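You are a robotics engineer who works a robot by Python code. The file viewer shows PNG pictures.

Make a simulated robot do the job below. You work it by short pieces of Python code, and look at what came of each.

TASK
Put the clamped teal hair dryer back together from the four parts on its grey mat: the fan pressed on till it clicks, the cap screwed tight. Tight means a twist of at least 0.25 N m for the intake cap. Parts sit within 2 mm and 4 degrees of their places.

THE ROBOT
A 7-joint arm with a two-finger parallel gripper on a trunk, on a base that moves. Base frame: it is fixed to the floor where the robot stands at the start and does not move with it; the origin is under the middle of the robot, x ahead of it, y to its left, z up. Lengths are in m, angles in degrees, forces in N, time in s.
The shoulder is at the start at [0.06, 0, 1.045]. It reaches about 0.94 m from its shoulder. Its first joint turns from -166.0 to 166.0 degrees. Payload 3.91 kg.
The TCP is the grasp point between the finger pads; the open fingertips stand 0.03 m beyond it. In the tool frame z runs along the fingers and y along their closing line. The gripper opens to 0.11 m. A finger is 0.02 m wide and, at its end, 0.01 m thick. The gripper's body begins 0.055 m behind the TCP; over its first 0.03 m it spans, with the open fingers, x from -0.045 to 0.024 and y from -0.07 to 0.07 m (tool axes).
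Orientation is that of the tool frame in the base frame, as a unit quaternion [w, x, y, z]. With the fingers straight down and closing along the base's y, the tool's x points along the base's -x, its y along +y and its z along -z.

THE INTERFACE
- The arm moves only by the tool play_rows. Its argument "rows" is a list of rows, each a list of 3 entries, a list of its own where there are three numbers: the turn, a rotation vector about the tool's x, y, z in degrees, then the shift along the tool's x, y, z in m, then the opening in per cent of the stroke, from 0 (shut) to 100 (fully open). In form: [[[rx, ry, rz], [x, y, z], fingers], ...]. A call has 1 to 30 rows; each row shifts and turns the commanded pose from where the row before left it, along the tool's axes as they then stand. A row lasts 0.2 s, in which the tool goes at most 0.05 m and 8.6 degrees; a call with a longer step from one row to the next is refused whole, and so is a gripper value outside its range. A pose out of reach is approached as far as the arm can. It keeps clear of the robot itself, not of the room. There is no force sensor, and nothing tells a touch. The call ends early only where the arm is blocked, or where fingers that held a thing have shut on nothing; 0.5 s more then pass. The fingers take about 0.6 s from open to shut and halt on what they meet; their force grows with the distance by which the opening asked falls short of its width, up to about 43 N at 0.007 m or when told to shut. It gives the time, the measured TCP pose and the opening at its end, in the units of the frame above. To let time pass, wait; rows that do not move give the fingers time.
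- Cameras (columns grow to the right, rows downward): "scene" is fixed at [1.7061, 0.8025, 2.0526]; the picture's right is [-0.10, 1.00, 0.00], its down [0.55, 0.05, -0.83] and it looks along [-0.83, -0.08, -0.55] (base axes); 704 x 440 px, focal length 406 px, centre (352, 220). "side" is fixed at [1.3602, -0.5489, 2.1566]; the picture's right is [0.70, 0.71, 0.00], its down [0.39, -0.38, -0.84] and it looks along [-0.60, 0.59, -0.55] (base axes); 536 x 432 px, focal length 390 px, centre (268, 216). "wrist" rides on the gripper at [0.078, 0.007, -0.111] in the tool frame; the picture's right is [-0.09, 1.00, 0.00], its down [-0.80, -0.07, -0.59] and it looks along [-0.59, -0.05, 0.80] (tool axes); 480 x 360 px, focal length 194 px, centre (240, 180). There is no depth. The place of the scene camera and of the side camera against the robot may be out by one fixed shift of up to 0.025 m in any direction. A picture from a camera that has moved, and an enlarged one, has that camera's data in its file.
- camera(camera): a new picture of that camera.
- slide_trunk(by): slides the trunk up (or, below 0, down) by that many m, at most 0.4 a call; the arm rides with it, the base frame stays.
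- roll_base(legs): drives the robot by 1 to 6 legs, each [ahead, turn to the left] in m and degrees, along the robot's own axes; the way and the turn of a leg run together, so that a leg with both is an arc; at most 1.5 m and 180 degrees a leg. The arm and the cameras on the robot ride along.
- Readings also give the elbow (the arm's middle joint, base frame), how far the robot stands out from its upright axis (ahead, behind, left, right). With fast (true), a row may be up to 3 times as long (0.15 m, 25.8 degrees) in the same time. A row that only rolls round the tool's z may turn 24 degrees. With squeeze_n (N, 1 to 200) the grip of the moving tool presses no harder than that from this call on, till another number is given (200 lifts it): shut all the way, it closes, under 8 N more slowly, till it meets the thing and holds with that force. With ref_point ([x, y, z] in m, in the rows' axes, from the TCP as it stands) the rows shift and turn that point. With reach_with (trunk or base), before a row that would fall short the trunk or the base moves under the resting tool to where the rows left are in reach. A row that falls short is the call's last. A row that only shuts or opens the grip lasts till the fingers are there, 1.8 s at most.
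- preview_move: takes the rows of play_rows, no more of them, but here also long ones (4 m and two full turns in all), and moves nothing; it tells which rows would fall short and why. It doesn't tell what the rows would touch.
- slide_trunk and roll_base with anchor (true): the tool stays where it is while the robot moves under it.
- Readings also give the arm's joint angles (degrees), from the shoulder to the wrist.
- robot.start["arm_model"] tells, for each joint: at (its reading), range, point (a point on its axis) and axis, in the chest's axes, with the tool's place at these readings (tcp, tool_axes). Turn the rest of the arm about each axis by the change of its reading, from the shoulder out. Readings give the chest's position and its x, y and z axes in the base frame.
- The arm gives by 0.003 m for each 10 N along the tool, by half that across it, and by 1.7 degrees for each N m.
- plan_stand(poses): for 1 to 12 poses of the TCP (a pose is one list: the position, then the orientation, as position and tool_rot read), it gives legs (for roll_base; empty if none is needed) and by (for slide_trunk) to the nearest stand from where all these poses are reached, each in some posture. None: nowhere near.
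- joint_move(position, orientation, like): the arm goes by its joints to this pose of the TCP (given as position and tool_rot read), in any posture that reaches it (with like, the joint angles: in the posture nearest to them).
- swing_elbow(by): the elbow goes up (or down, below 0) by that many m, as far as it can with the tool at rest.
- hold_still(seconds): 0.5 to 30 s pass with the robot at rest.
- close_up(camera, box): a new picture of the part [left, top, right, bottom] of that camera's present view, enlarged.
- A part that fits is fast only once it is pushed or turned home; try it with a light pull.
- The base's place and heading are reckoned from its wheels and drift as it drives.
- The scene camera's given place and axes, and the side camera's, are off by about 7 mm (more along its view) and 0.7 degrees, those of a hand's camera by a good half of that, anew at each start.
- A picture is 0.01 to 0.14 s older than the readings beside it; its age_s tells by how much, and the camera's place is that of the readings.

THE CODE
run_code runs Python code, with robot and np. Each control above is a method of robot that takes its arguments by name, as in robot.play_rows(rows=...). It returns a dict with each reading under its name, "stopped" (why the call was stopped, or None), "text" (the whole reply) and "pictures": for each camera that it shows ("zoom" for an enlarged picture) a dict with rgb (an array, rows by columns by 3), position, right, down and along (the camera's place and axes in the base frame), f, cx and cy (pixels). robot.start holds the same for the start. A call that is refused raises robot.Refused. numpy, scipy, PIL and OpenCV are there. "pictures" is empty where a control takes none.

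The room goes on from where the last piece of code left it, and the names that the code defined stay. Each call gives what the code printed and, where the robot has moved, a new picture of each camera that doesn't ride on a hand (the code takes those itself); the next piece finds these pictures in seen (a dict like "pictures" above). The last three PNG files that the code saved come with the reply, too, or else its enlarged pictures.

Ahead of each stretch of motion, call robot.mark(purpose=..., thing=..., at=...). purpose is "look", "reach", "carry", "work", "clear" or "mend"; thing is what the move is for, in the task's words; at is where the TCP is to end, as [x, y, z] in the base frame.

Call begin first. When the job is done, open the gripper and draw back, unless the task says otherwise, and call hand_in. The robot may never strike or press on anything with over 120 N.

Request:
begin()

```text
The code runs in /workdir/runs/start0.
t: 0.0
position: [0.3643, 0.2465, 1.1241]
tool_rot: [-0.001, 0.0, 1.0, -0.001]
width: 0.1101
joint angles: [-30.0, 2.1, 9.2, 109.5, -0.4, 68.4, 39.4]
elbow: [0.103, 0.0305, 1.4225]
trunk travel left (down, up): [-0.49, 0.12]
robot x, y, heading: [-0.0025, 0.0002, 0.1]
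stands out: [0.419, 0.25, 0.316, 0.258]
chest position: [-0.0002, 0.0003, 1.0449]
chest axes: [[1.0, 0.0, 0.0], [0.0, 1.0, -0.0001], [0.0, 0.0001, 1.0]]
at 0 s; pictures: scene, side
```

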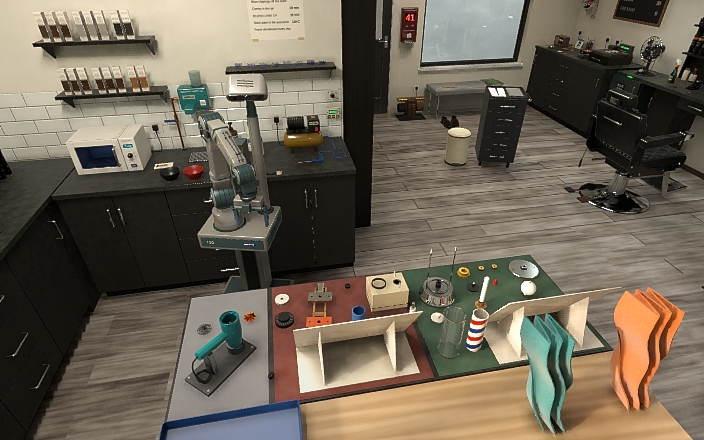

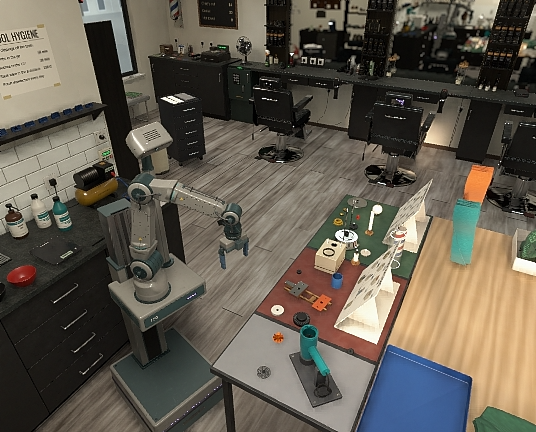

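```python
from PIL import Image
import json
print(robot.start.keys())
print(robot.start['text'])
print(robot.start['arm_model'])
a=robot.close_up(camera='scene',box=[170,285,290,405]); 
b=robot.close_up(camera='side',box=[235,300,355,420]);
for r in (a,b):
    p=r['pictures']['zoom']; print({k:v for k,v in p.items() if k!='rgb'},p['rgb'].shape)
```

```text
dict_keys(['stopped', 'text', 't', 'position', 'tool_rot', 'width', 'joint angles', 'elbow', 'trunk travel left (down, up)', 'robot x, y, heading', 'stands out', 'chest position', 'chest axes', 'pictures', 'arm_model'])
t: 0.0
position: [0.3643, 0.2465, 1.1241]
tool_rot: [-0.001, 0.0, 1.0, -0.001]
width: 0.1101
joint angles: [-30.0, 2.1, 9.2, 109.5, -0.4, 68.4, 39.4]
elbow: [0.103, 0.0305, 1.4225]
trunk travel left (down, up): [-0.49, 0.12]
robot x, y, heading: [-0.0025, 0.0002, 0.1]
stands out: [0.419, 0.25, 0.316, 0.258]
chest position: [-0.0002, 0.0003, 1.0449]
chest axes: [[1.0, 0.0, 0.0], [0.0, 1.0, -0.0001], [0.0, 0.0001, 1.0]]
{'at': [-29.99, 2.1, 9.24, 109.5, -0.37, 68.43, 39.36], 'range': [[-164.0, 164.0], [-84.0, 118.0], [-147.0, 147.0], [2.0, 147.0], [-164.0, 164.0], [-115.0, 115.0], [-172.0, 172.0]], 'point': [[0.06, -0.0001, -0.1599], [0.06, -0.0001, 0.0001], [0.0636, 0.0019, 0.114], [0.1013, 0.0306, 0.3784], [0.1927, 0.1053, 0.3724], [0.3638, 0.2457, 0.285], [0.3638, 0.2457, 0.215]], 'axis': [[0.0, 0.0001, -1.0], [-0.4998, 0.8661, 0.0001], [0.0317, 0.0181, 0.9993], [-0.6323, 0.7747, 0.006], [0.7191, 0.5898, -0.3675], [-0.6342, 0.7732, 0.0], [0.0001, 0.0001, -1.0]], 'slides': [False, False, False, False, False, False, False], 'tcp': [0.3639, 0.2457, 0.08], 'tool_axes': [[-1.0, 0.0, -0.0001], [0.0, 1.0, 0.0001], [0.0001, 0.0001, -1.0]]}
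{'position': array([1.7061, 0.8025, 2.0526]), 'right': array([-0.0958,  0.9954,  0.    ]), 'down': array([ 0.5509,  0.053 , -0.8329]), 'along': array([-0.8291, -0.0798, -0.5534]), 'f': 1488.9, 'cx': 799.3, 'cy': -238.3, 'age_s': 0.059} (440, 704, 3)
{'position': array([ 1.3602, -0.5489,  2.1566]), 'right': array([0.7017, 0.7125, 0.    ]), 'down': array([ 0.3888, -0.3829, -0.838 ]), 'along': array([-0.597 ,  0.588 , -0.5457]), 'f': 1403.4, 'cx': 170.8, 'cy': -302.4, 'age_s': 0.076} (432, 536, 3)
at 0 s; pictures: 002_zoom.png, 003_zoom.png
```

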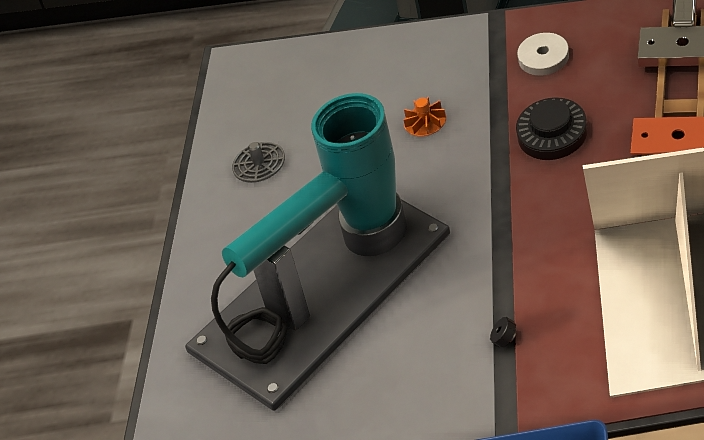

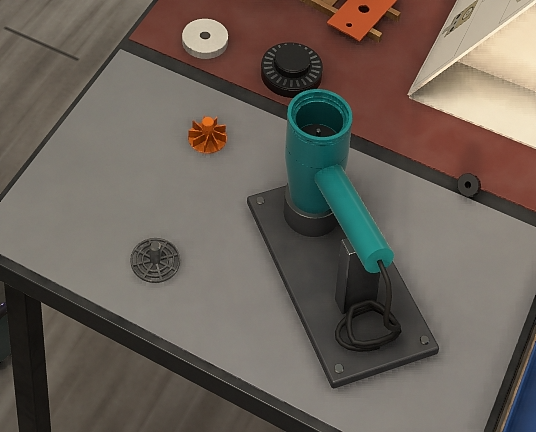

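```python
def sv(p,name,scale=1):
    im=Image.fromarray(p['rgb'])
    if scale!=1: im=im.resize((int(im.width*scale),int(im.height*scale)),Image.LANCZOS)
    im.save(name)
def zoom(cam,box,name=None,scale=1):
    p=robot.close_up(camera=cam,box=box)['pictures']['zoom']
    if name: sv(p,name,scale)
    return p
z1=zoom('scene',[150,240,450,440],'a.png',1.6)
z2=zoom('side',[200,200,470,432],'b.png',1.8)
z3=zoom('side',[325,230,425,345],'c.png',1.8)
```

```text
at 0 s; pictures: a.png, b.png, c.png
```

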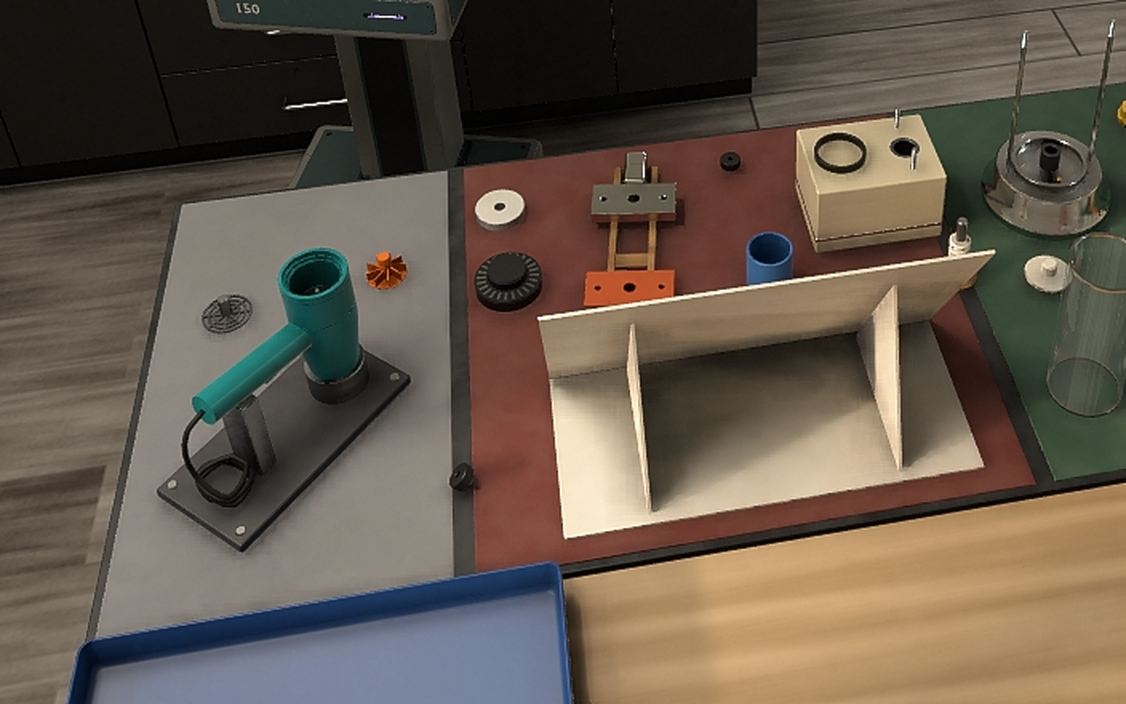

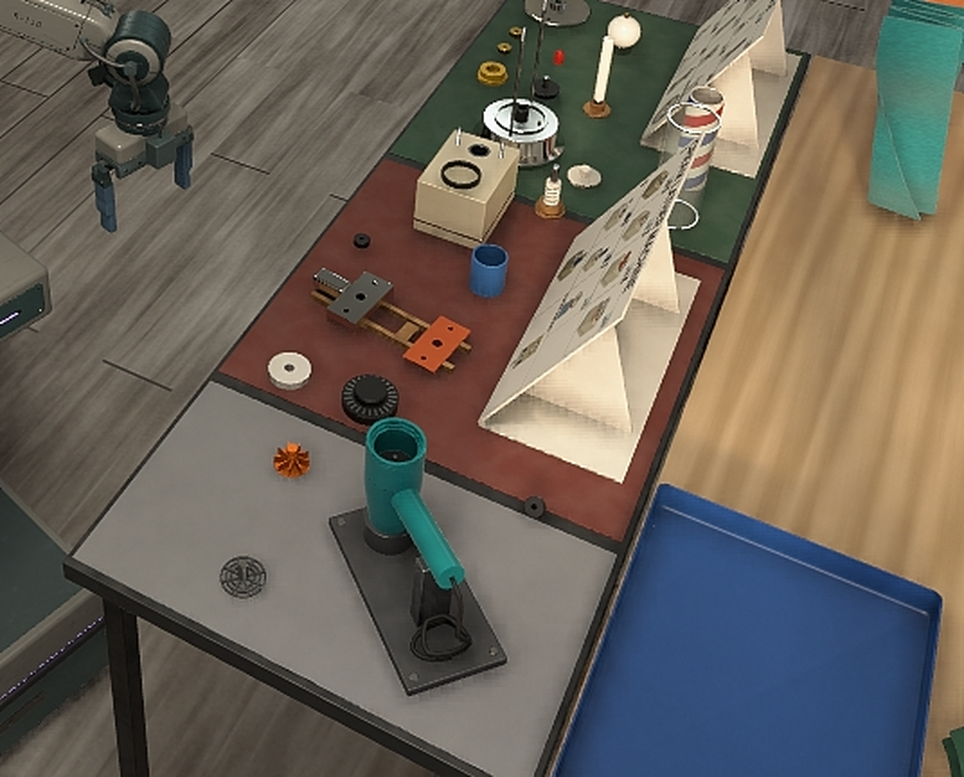

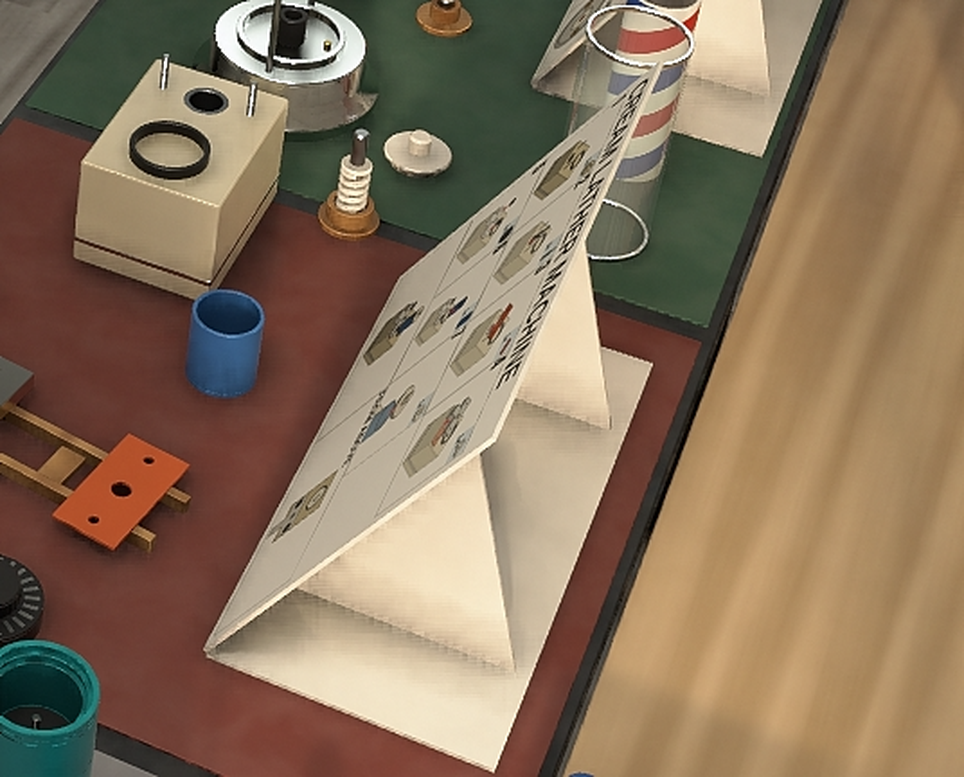

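```python
def zc(cam,cx,cy,w=None):
    W,H=(704,440) if cam=='scene' else ((536,432) if cam=='side' else (480,360))
    w=w or W/6
    h=w*H/W
    return zoom(cam,[cx-w/2,cy-h/2,cx+w/2,cy+h/2])
s1=zc('scene',266,312,80); sv(s1,'a.png',1.7)
s2=zc('side',290,325,60); sv(s2,'b.png',2)
s3=zc('scene',220,325,70); sv(s3,'c.png',1.7)
```

```text
at 0 s; pictures: a.png, b.png, c.png
```

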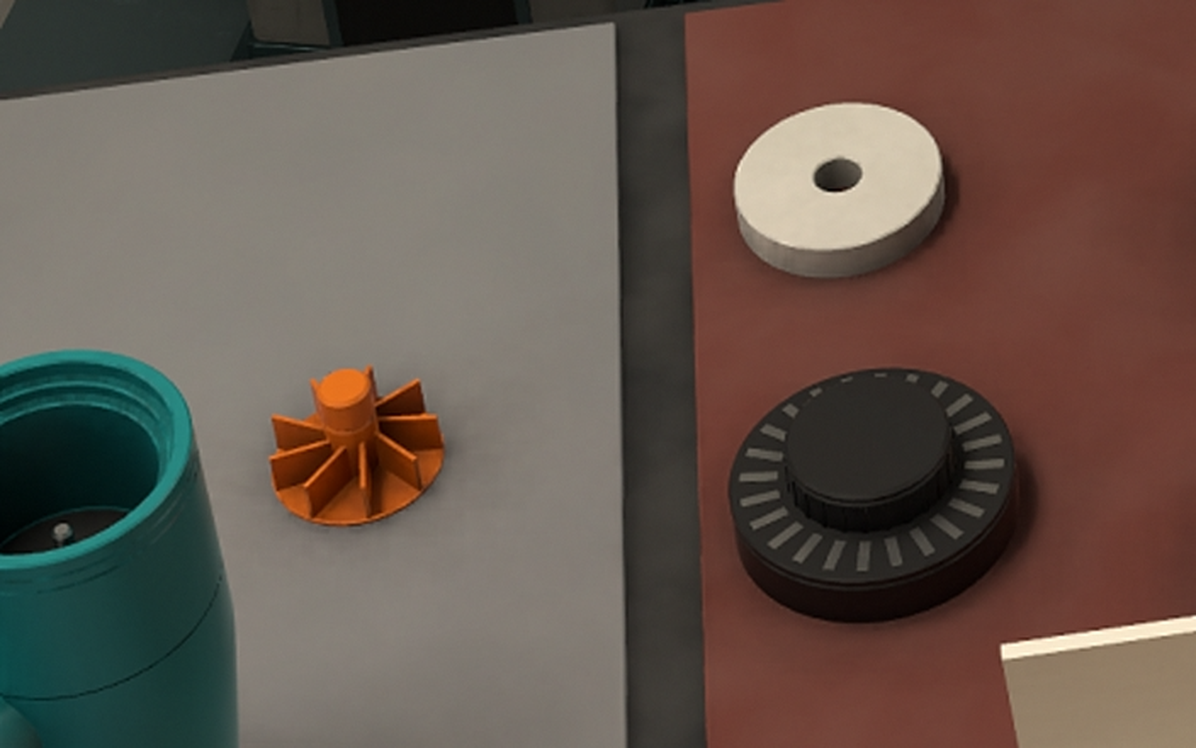

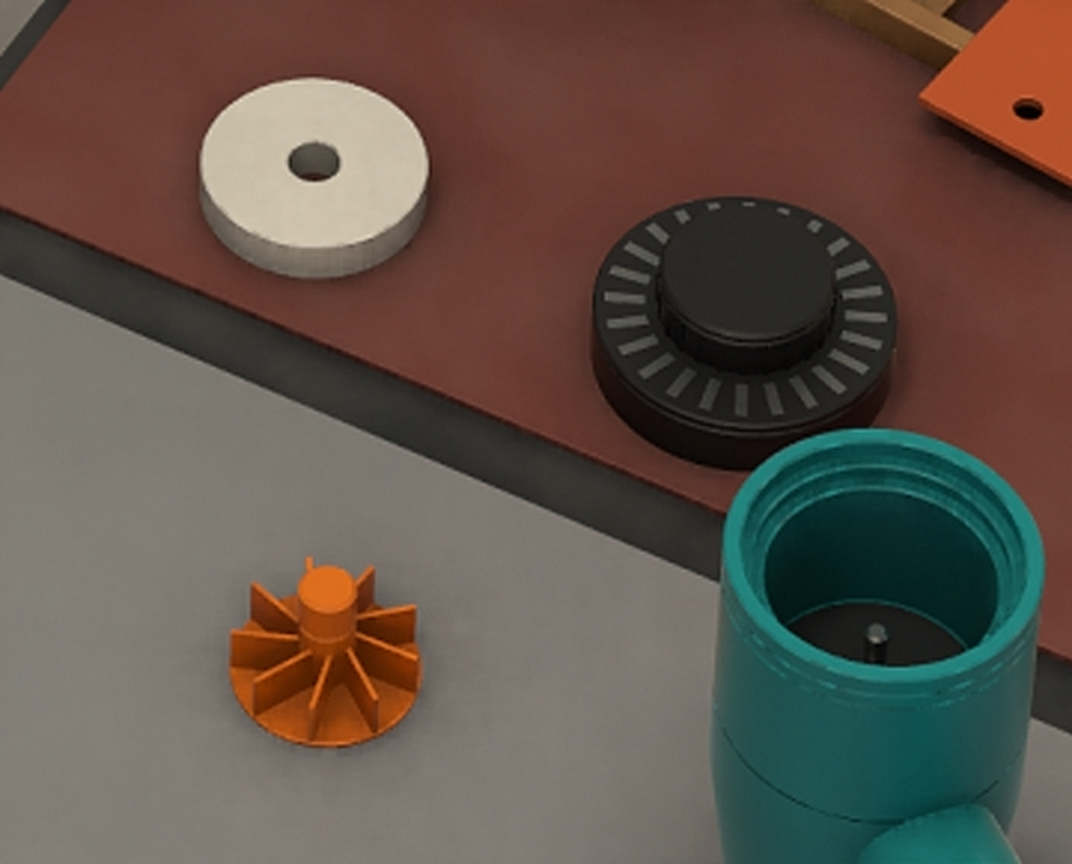

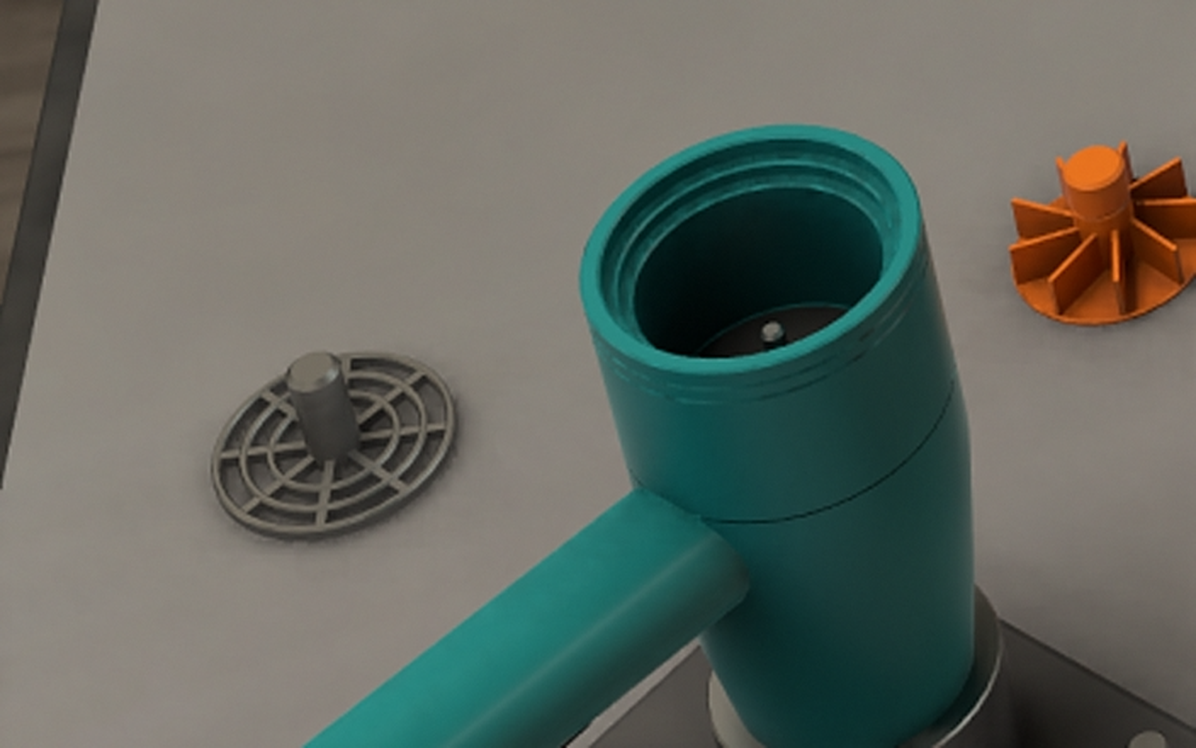

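```python
from scipy.spatial.transform import Rotation as Rot
from scipy.optimize import least_squares
import cv2
np.set_printoptions(precision=4,suppress=True,linewidth=160)
def ray(p,u,v):
    d=np.array(p['along'])+np.array(p['right'])*(u-p['cx'])/p['f']+np.array(p['down'])*(v-p['cy'])/p['f']
    return np.array(p['position']),d/np.linalg.norm(d)
def proj(p,X):
    X=np.atleast_2d(X)-np.array(p['position'])
    z=X@np.array(p['along'])
    return np.c_[p['cx']+p['f']*(X@np.array(p['right']))/z,p['cy']+p['f']*(X@np.array(p['down']))/z]
def tri(rs):
    A=np.zeros((3,3));b=np.zeros(3)
    for o,d in rs:
        M=np.eye(3)-np.outer(d,d);A+=M;b+=M@o
    X=np.linalg.solve(A,b)
    return X,[np.linalg.norm(np.cross(X-o,d)) for o,d in rs]
def onz(p,u,v,z):
    o,d=ray(p,u,v); return o+d*(z-o[2])/d[2]
print('fan top',tri([ray(s1,344/1.7,388/1.7),ray(s2,327/2,589/2)]))
print('filter top',tri([ray(s1,838/1.7,175/1.7),ray(s2,314/2,161/2)]))
print('cap top',tri([ray(s1,868/1.7,438/1.7),ray(s2,749/2,271/2)]))
print('shaft top',tri([ray(s3,771/1.7,329/1.7),ray(s2,877/2,632/2)]))
print('rim',tri([ray(s3,750/1.7,247/1.7),ray(s2,882/2,555/2)]))
s4=zc('side',266,372,50); sv(s4,'a.png',2)
w0=robot.camera(camera='wrist')['pictures']['wrist']; sv(w0,'b.png',2)
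print({k:v for k,v in w0.items() if k!='rgb'})
s5=zc('side',234,243,80); sv(s5,'c.png',2)
```

```text
fan top (array([0.5872, 0.2731, 0.8222]), [np.float64(0.0027073845243205524), np.float64(0.0027073845243204384)])
filter top (array([0.4776, 0.3816, 0.8046]), [np.float64(0.002725392388726211), np.float64(0.0027253923887262488)])
cap top (array([0.593 , 0.4197, 0.824 ]), [np.float64(0.0026958240976251153), np.float64(0.0026958240976250655)])
shaft top (array([0.7506, 0.2732, 0.9462]), [np.float64(0.002553534301416395), np.float64(0.0025535343014163195)])
rim (array([0.7505, 0.273 , 0.9707]), [np.float64(0.0023797276588454256), np.float64(0.0023797276588451597)])
{'position': array([0.2869, 0.2525, 1.2371]), 'right': array([ 0.088 ,  0.9961, -0.0007]), 'down': array([ 0.8007, -0.0703,  0.595 ]), 'along': array([ 0.5926, -0.0529, -0.8038]), 'f': 193.8, 'cx': 240.0, 'cy': 180.0, 'age_s': 0.049}
at 0 s; pictures: a.png, b.png, c.png
```

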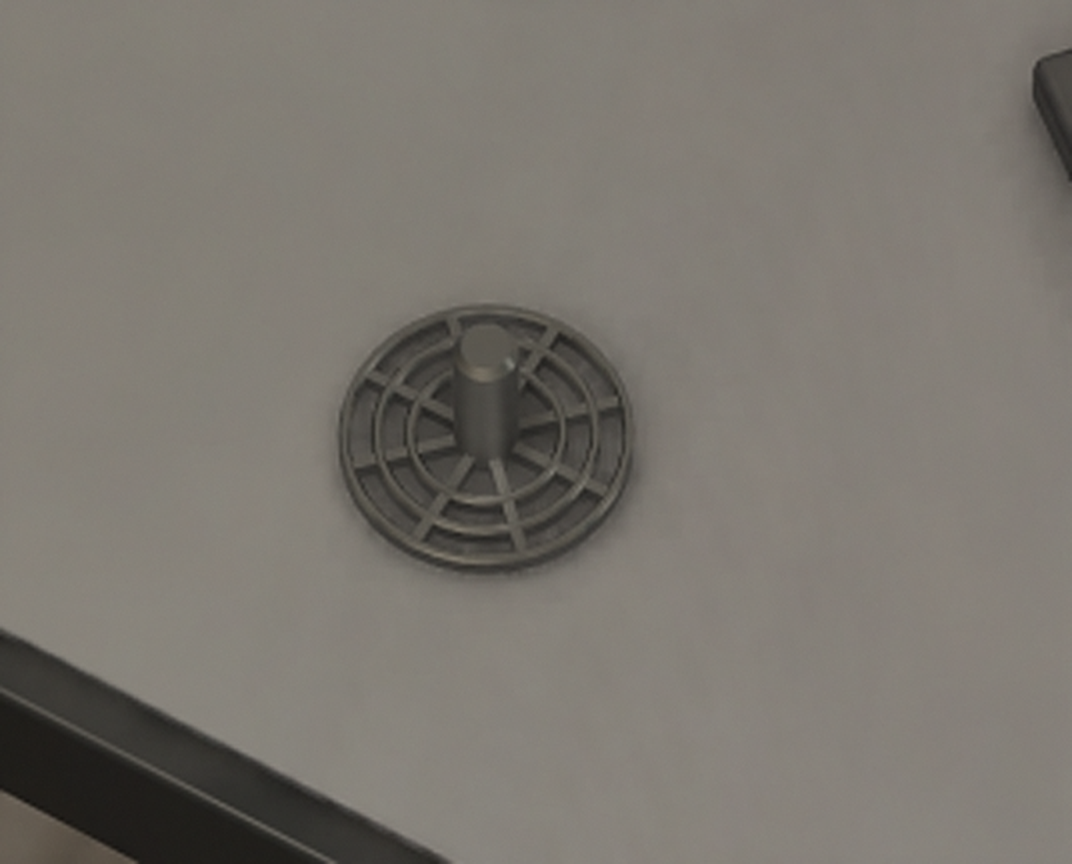

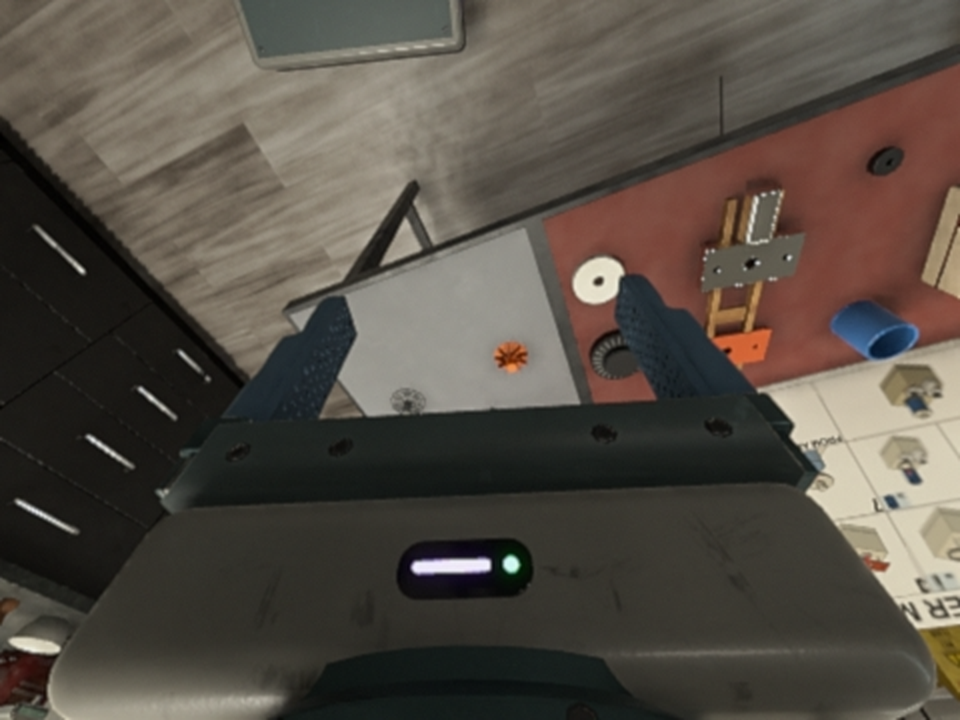

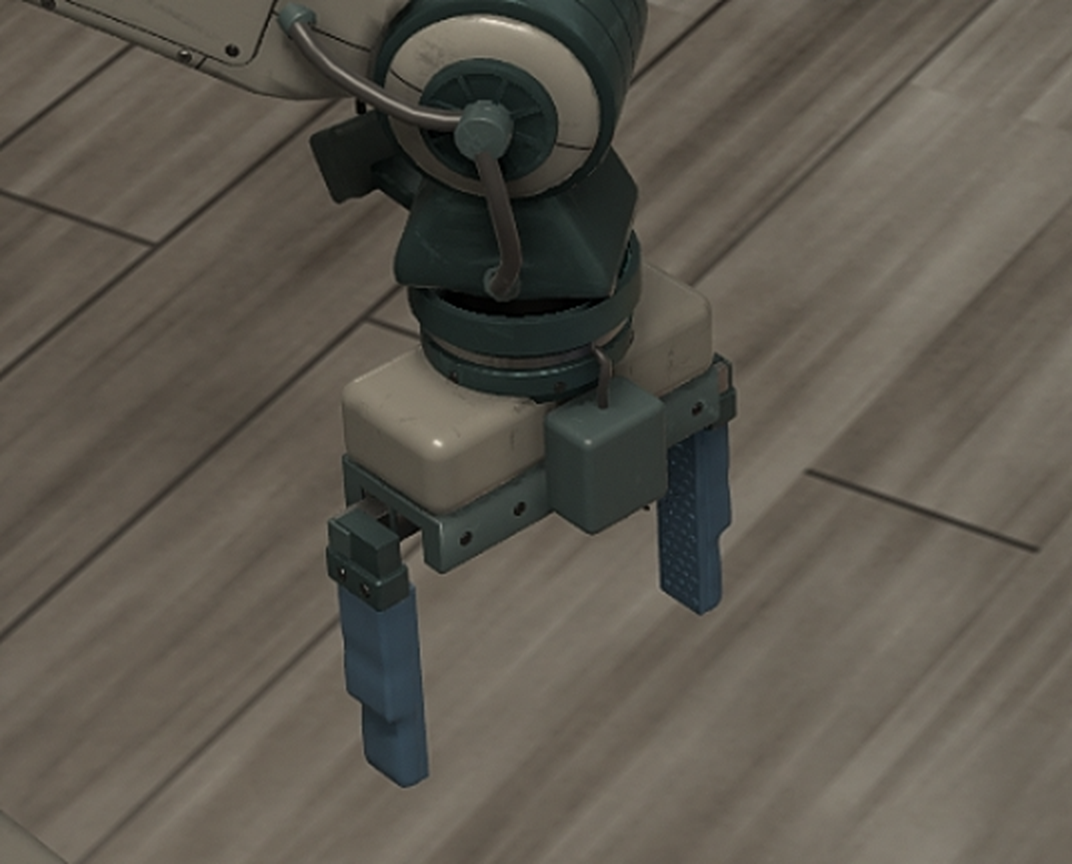

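```python
import time,pickle
SZ={'scene':(704,440),'side':(536,432),'wrist':(480,360)}
def mosaic(cam,box,k=6):
    W,H=SZ[cam]; w=W/k;h=H/k
    base=robot.camera(camera=cam)['pictures'][cam]
    x0,y0,x1,y1=box
    out=np.zeros((int(round((y1-y0)*k)),int(round((x1-x0)*k)),3),np.uint8)
    P=dict(base); P['f']=base['f']*k; P['cx']=(base['cx']-x0)*k; P['cy']=(base['cy']-y0)*k
    nx=int(np.ceil((x1-x0)/(w-1)-0.02)); ny=int(np.ceil((y1-y0)/(h-1)-0.02))
    for j in range(ny):
        for i in range(nx):
            l=min(x0+i*(w-1),W-w); t=min(y0+j*(h-1),H-h)
            p=robot.close_up(camera=cam,box=[l,t,l+w,t+h])['pictures']['zoom']
            s=P['f']/p['f']
            M=np.array([[s,0,P['cx']-s*p['cx']+0.5*s-0.5],[0,s,P['cy']-s*p['cy']+0.5*s-0.5]])
            im=cv2.warpAffine(p['rgb'],M,(out.shape[1],out.shape[0]),flags=cv2.INTER_CUBIC,borderMode=cv2.BORDER_REPLICATE)
            m=cv2.warpAffine(np.ones(p['rgb'].shape[:2],np.uint8),M,(out.shape[1],out.shape[0]),flags=cv2.INTER_NEAREST)
            out[m>0]=im[m>0]
    P['rgb']=out; P['cam']=cam
    return P
t=time.time()
W0=mosaic('wrist',[130,100,367,218]); print(time.time()-t, W0['rgb'].shape)
sv(W0,'a.png')
c=zoom('wrist',[360,160,480,320]); Image.fromarray(c['rgb'][::-1,::-1]).resize((1200,900),Image.LANCZOS).save('b.png')
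g=zc('scene',250,205,90); sv(g,'c.png',1.6)
```

```text
3.045055627822876 (708, 1422, 3)
at 0 s; pictures: a.png, b.png, c.png
```

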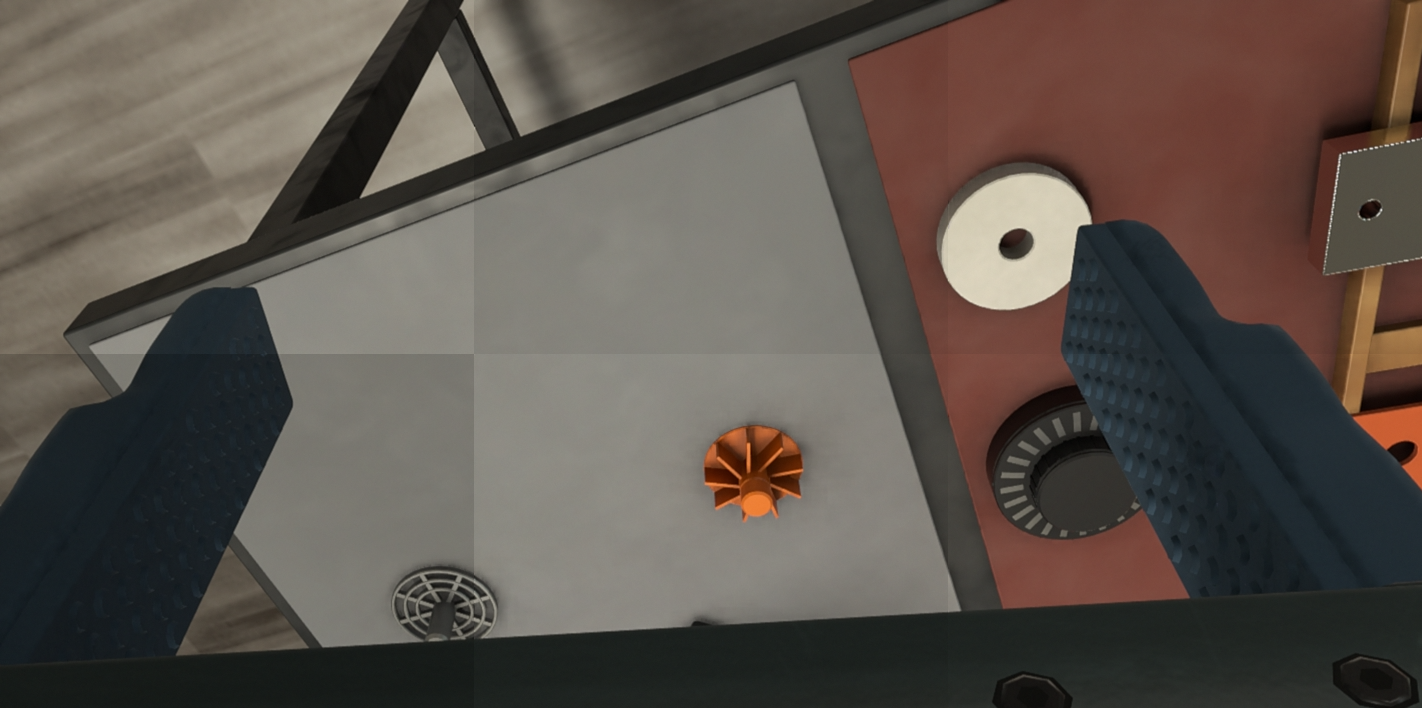

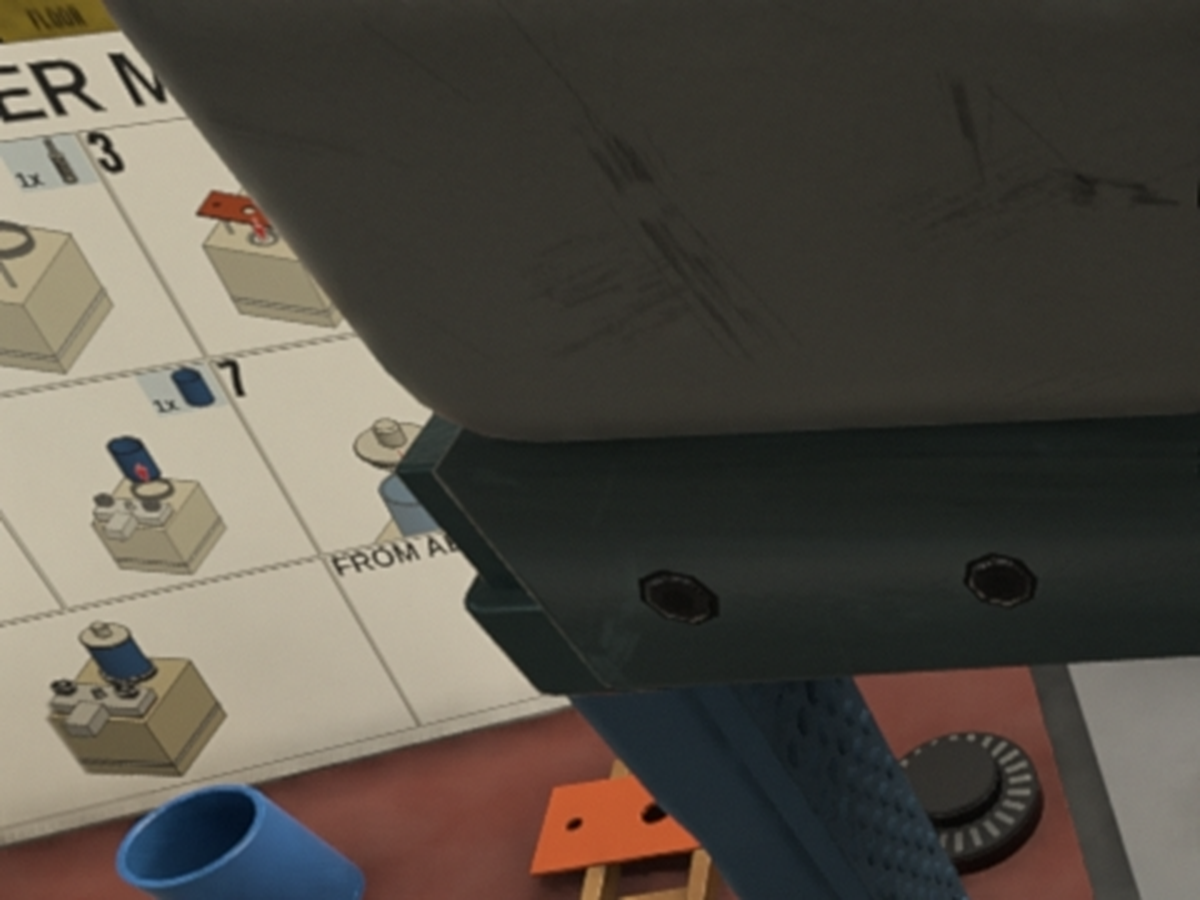

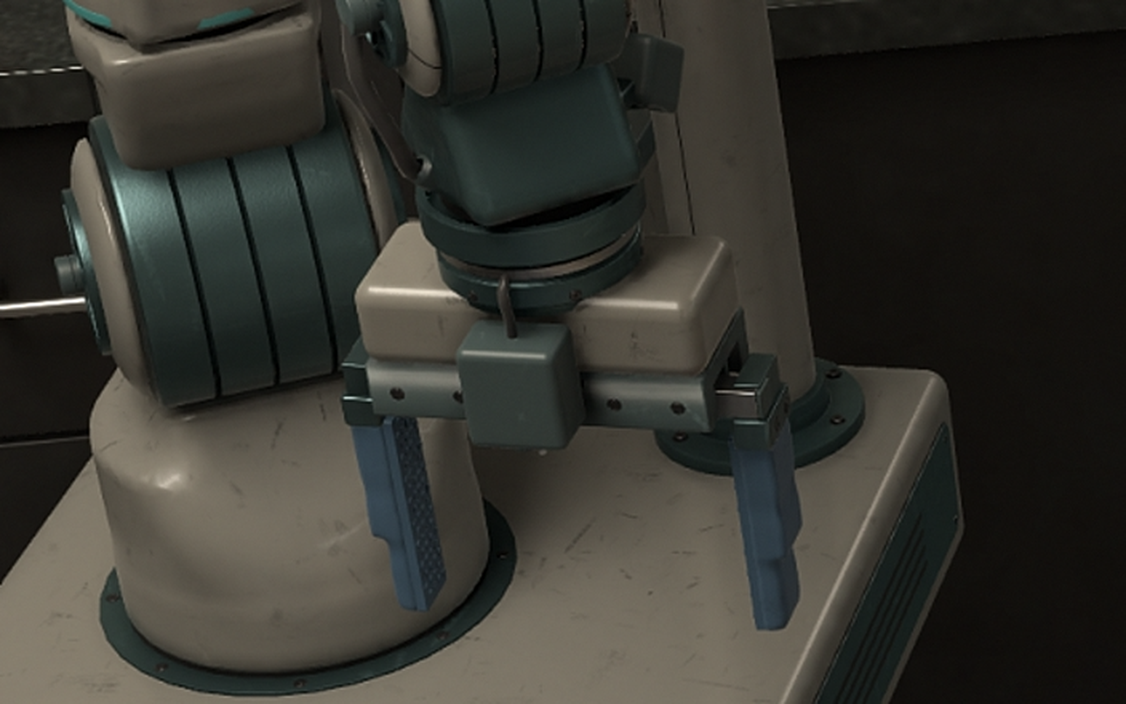

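```python
SC0=mosaic('scene',[160,170,510,440]); SD0=mosaic('side',[200,195,440,432]); W0=mosaic('wrist',[70,30,480,240])
print(SC0['rgb'].shape,SD0['rgb'].shape,W0['rgb'].shape)
def crop(P,X,r=100,s=4,gamma=1.0,marks=None,uv=None):
    u,v=proj(P,X)[0] if uv is None else uv
    x0=int(round(u-r));y0=int(round(v-r))
    im=Image.fromarray(P['rgb']).crop((x0,y0,x0+2*r,y0+2*r)).resize((2*r*s,2*r*s),Image.BICUBIC)
    a=np.array(im)
    if gamma!=1: a=(255*(a/255.)**gamma).astype(np.uint8)
    Q=dict(P);Q['rgb']=a;Q['f']=P['f']*s;Q['cx']=(P['cx']-x0)*s;Q['cy']=(P['cy']-y0)*s
    return Q
A=crop(SC0,[0.7505,0.273,0.96],80,6,0.7);B=crop(SD0,[0.7505,0.273,0.96],80,6,0.7)
sv(A,'a.png');sv(B,'b.png')
print(robot.start['joint angles'],robot.start['position'],robot.start['tool_rot'])
r=robot.camera(camera='wrist'); print(r['text']); print({k:v for k,v in r.items() if k not in('pictures','text')})
import os; print(os.listdir('.')[:10])
print(Image.open(sorted([f for f in os.listdir('.') if 'wrist' in f])[-1]).info if any('wrist' in f for f in os.listdir('.')) else None)
```

```text
(1620, 2100, 3) (1422, 1440, 3) (1260, 2460, 3)
[-30.0, 2.1, 9.2, 109.5, -0.4, 68.4, 39.4] [0.3643, 0.2465, 1.1241] [-0.001, 0.0, 1.0, -0.001]
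taken
{'stopped': None, 'taken': ''}
['now.json', '.link', '.new', 'a.png', '.mark', 'c.png', '.shown', 'printed.txt', 'pics', 'b.png']
None
at 0 s; pictures: a.png, b.png
```

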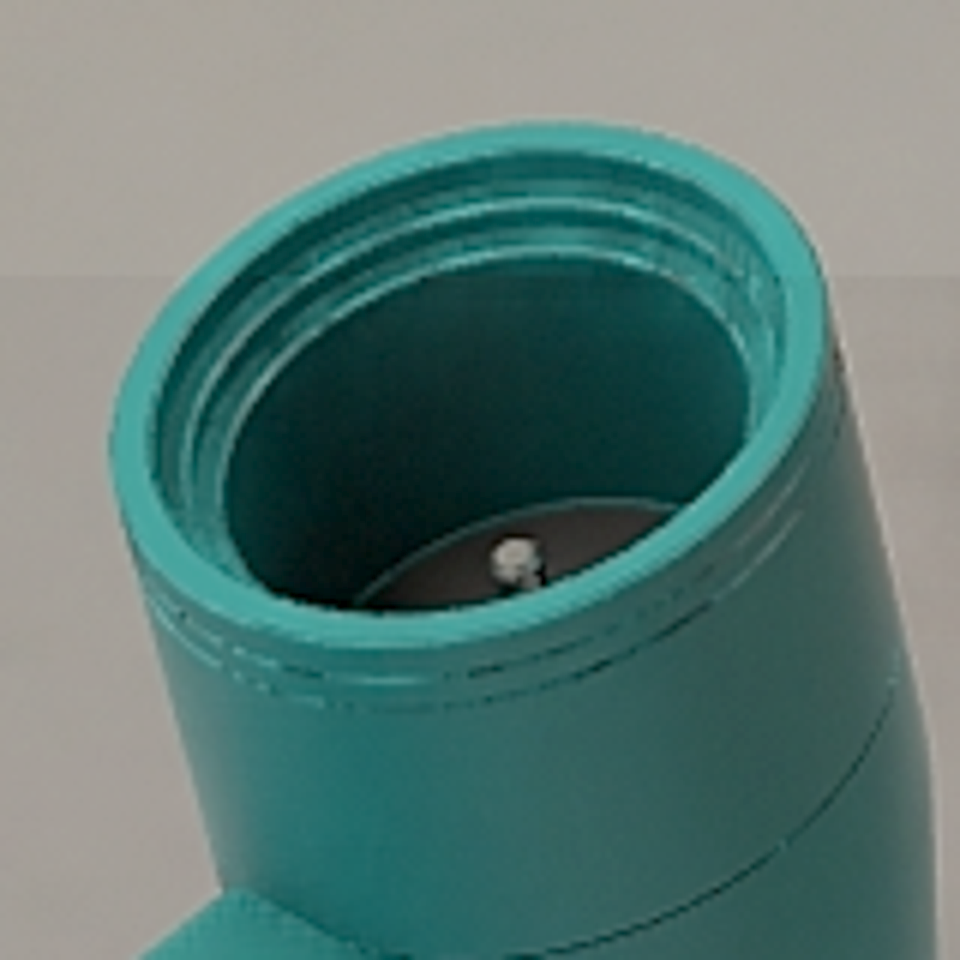

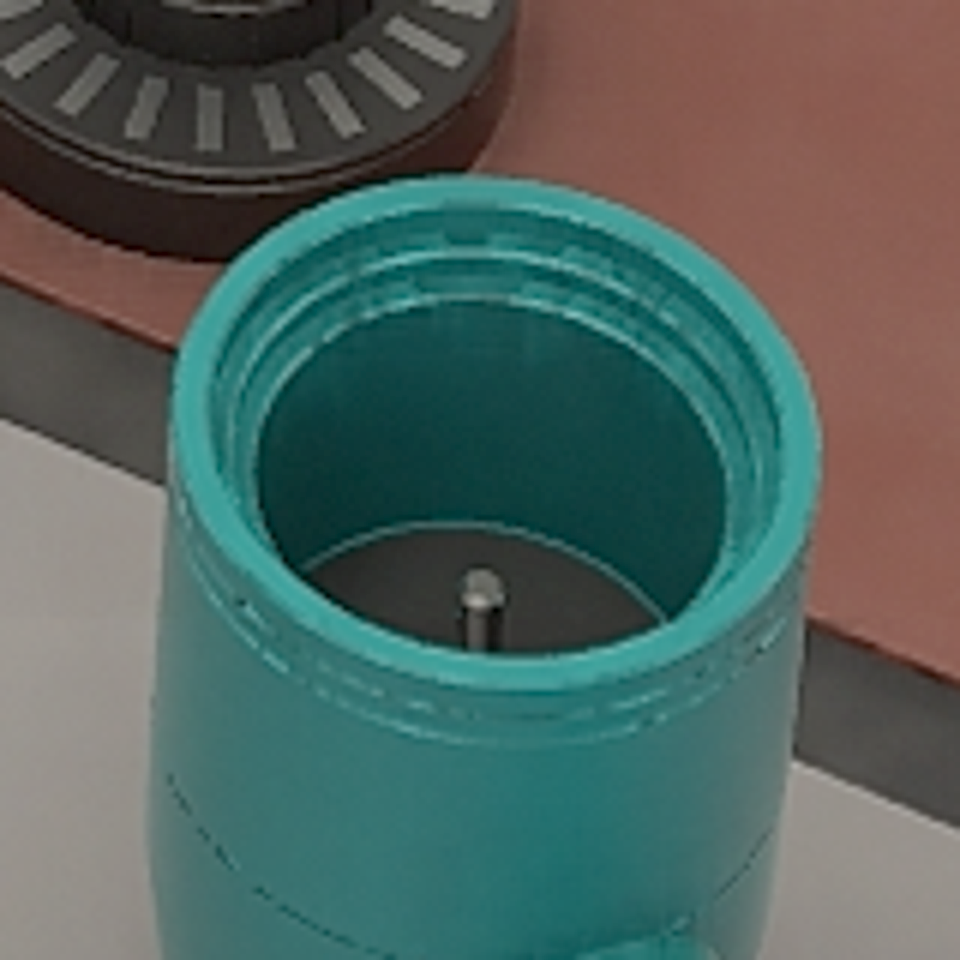

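```python
from scipy.ndimage import map_coordinates,gaussian_filter
def circ(c,r,n=120,a0=0,a1=360,R=None):
    a=np.radians(np.linspace(a0,a1,n,endpoint=False))
    X=np.c_[r*np.cos(a),r*np.sin(a),0*a]
    if R is not None: X=X@R.T
    return X+np.array(c)
def samp(img,uv):
    return np.stack([map_coordinates(img[...,k],[uv[...,1]-.5,uv[...,0]-.5],order=1,mode='nearest') for k in range(3)],-1)
def edges(P,c,r,sr,n=120,a0=0,a1=360,sign=0,R=None,sig=0.7):
    if '_g' not in P or P['_g'].shape!=P['rgb'].shape or P.get('_id')!=id(P['rgb']):
        P['_g']=gaussian_filter(P['rgb'].astype(np.float32),(sig,sig,0));P['_id']=id(P['rgb'])
    X=circ(c,r,n,a0,a1,R);uv=proj(P,X); t=proj(P,circ(c,r,n,a0+.1,a1+.1,R))-uv
    nn=np.c_[t[:,1],-t[:,0]];nn/=np.linalg.norm(nn,axis=1)[:,None]
    nn*=np.sign(np.sum(nn*(uv-proj(P,c)),1))[:,None]
    s=np.arange(-sr,sr+.01,.1)
    pts=uv[:,None]+nn[:,None]*s[None,:,None]
    d=samp(P['_g'],pts+nn[:,None]*.6)-samp(P['_g'],pts-nn[:,None]*.6)
    g=np.linalg.norm(d,axis=-1) if sign==0 else np.maximum(sign*d.sum(-1),0)
    k=g.argmax(1); ok=(k>1)&(k<len(s)-2)&(g.max(1)>3)
    H,W=P['rgb'].shape[:2]; ok&=(uv[:,0]>sr)&(uv[:,0]<W-sr)&(uv[:,1]>sr)&(uv[:,1]<H-sr)
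    return pts[np.arange(n),k][ok]
def fitc(P,c,r,srs=(4,2.5,1.5),a0=0,a1=360,sign=0,fixr=False):
    c=np.array(c,float)
    for sr in srs:
        e=edges(P,c,r,sr,120,a0,a1,sign)
        X=np.array([onz(P,u,v,c[2]) for u,v in e])
        sc=np.linalg.norm(c-P['position'])/P['f']
        r0=r
        f=lambda q:(np.hypot(X[:,0]-q[0],X[:,1]-q[1])-(r0 if fixr else q[2]))/sc
        q=least_squares(f,[c[0],c[1],r],loss='cauchy',f_scale=.4,x_scale=1e-3)
        c[:2]=q.x[:2];r=r0 if fixr else q.x[2]
    return dict(c=c,r=r,uv=proj(P,c)[0],rms=np.median(abs(q.fun)),n=len(e),e=e)
def draw(Q,X,col=(255,0,0),rad=1):
    for u,v in proj(Q,X):
        cv2.circle(Q['rgb'],(int((u-.5)*16),int((v-.5)*16)),rad*16,col,-1,cv2.LINE_AA,4)
def sheet(Qs,name,cols=4):
    h=max(q['rgb'].shape[0] for q in Qs);w=max(q['rgb'].shape[1] for q in Qs)
    rows=(len(Qs)+cols-1)//cols
    o=np.zeros((rows*h,cols*w,3),np.uint8)
    for i,q in enumerate(Qs):
        a=q['rgb'];o[i//cols*h:i//cols*h+a.shape[0],i%cols*w:i%cols*w+a.shape[1]]=a
    Image.fromarray(o).save(name)
print('guard top',tri([ray(s3,314/1.7,369/1.7),ray(s4,486/2,346/2)]))
print('guard base',tri([ray(s3,334/1.7,443/1.7),ray(s4,486/2,434/2)]))
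sv(SC0,'a.png',.7);sv(SD0,'b.png',.8);sv(W0,'c.png',.6)
```

```text
guard top (array([0.6635, 0.1121, 0.8205]), [np.float64(0.0024447270752168183), np.float64(0.0024447270752169415)])
guard base (array([0.6636, 0.1117, 0.7954]), [np.float64(0.0026340115802545765), np.float64(0.002634011580254531)])
at 0 s; pictures: a.png, b.png, c.png
```

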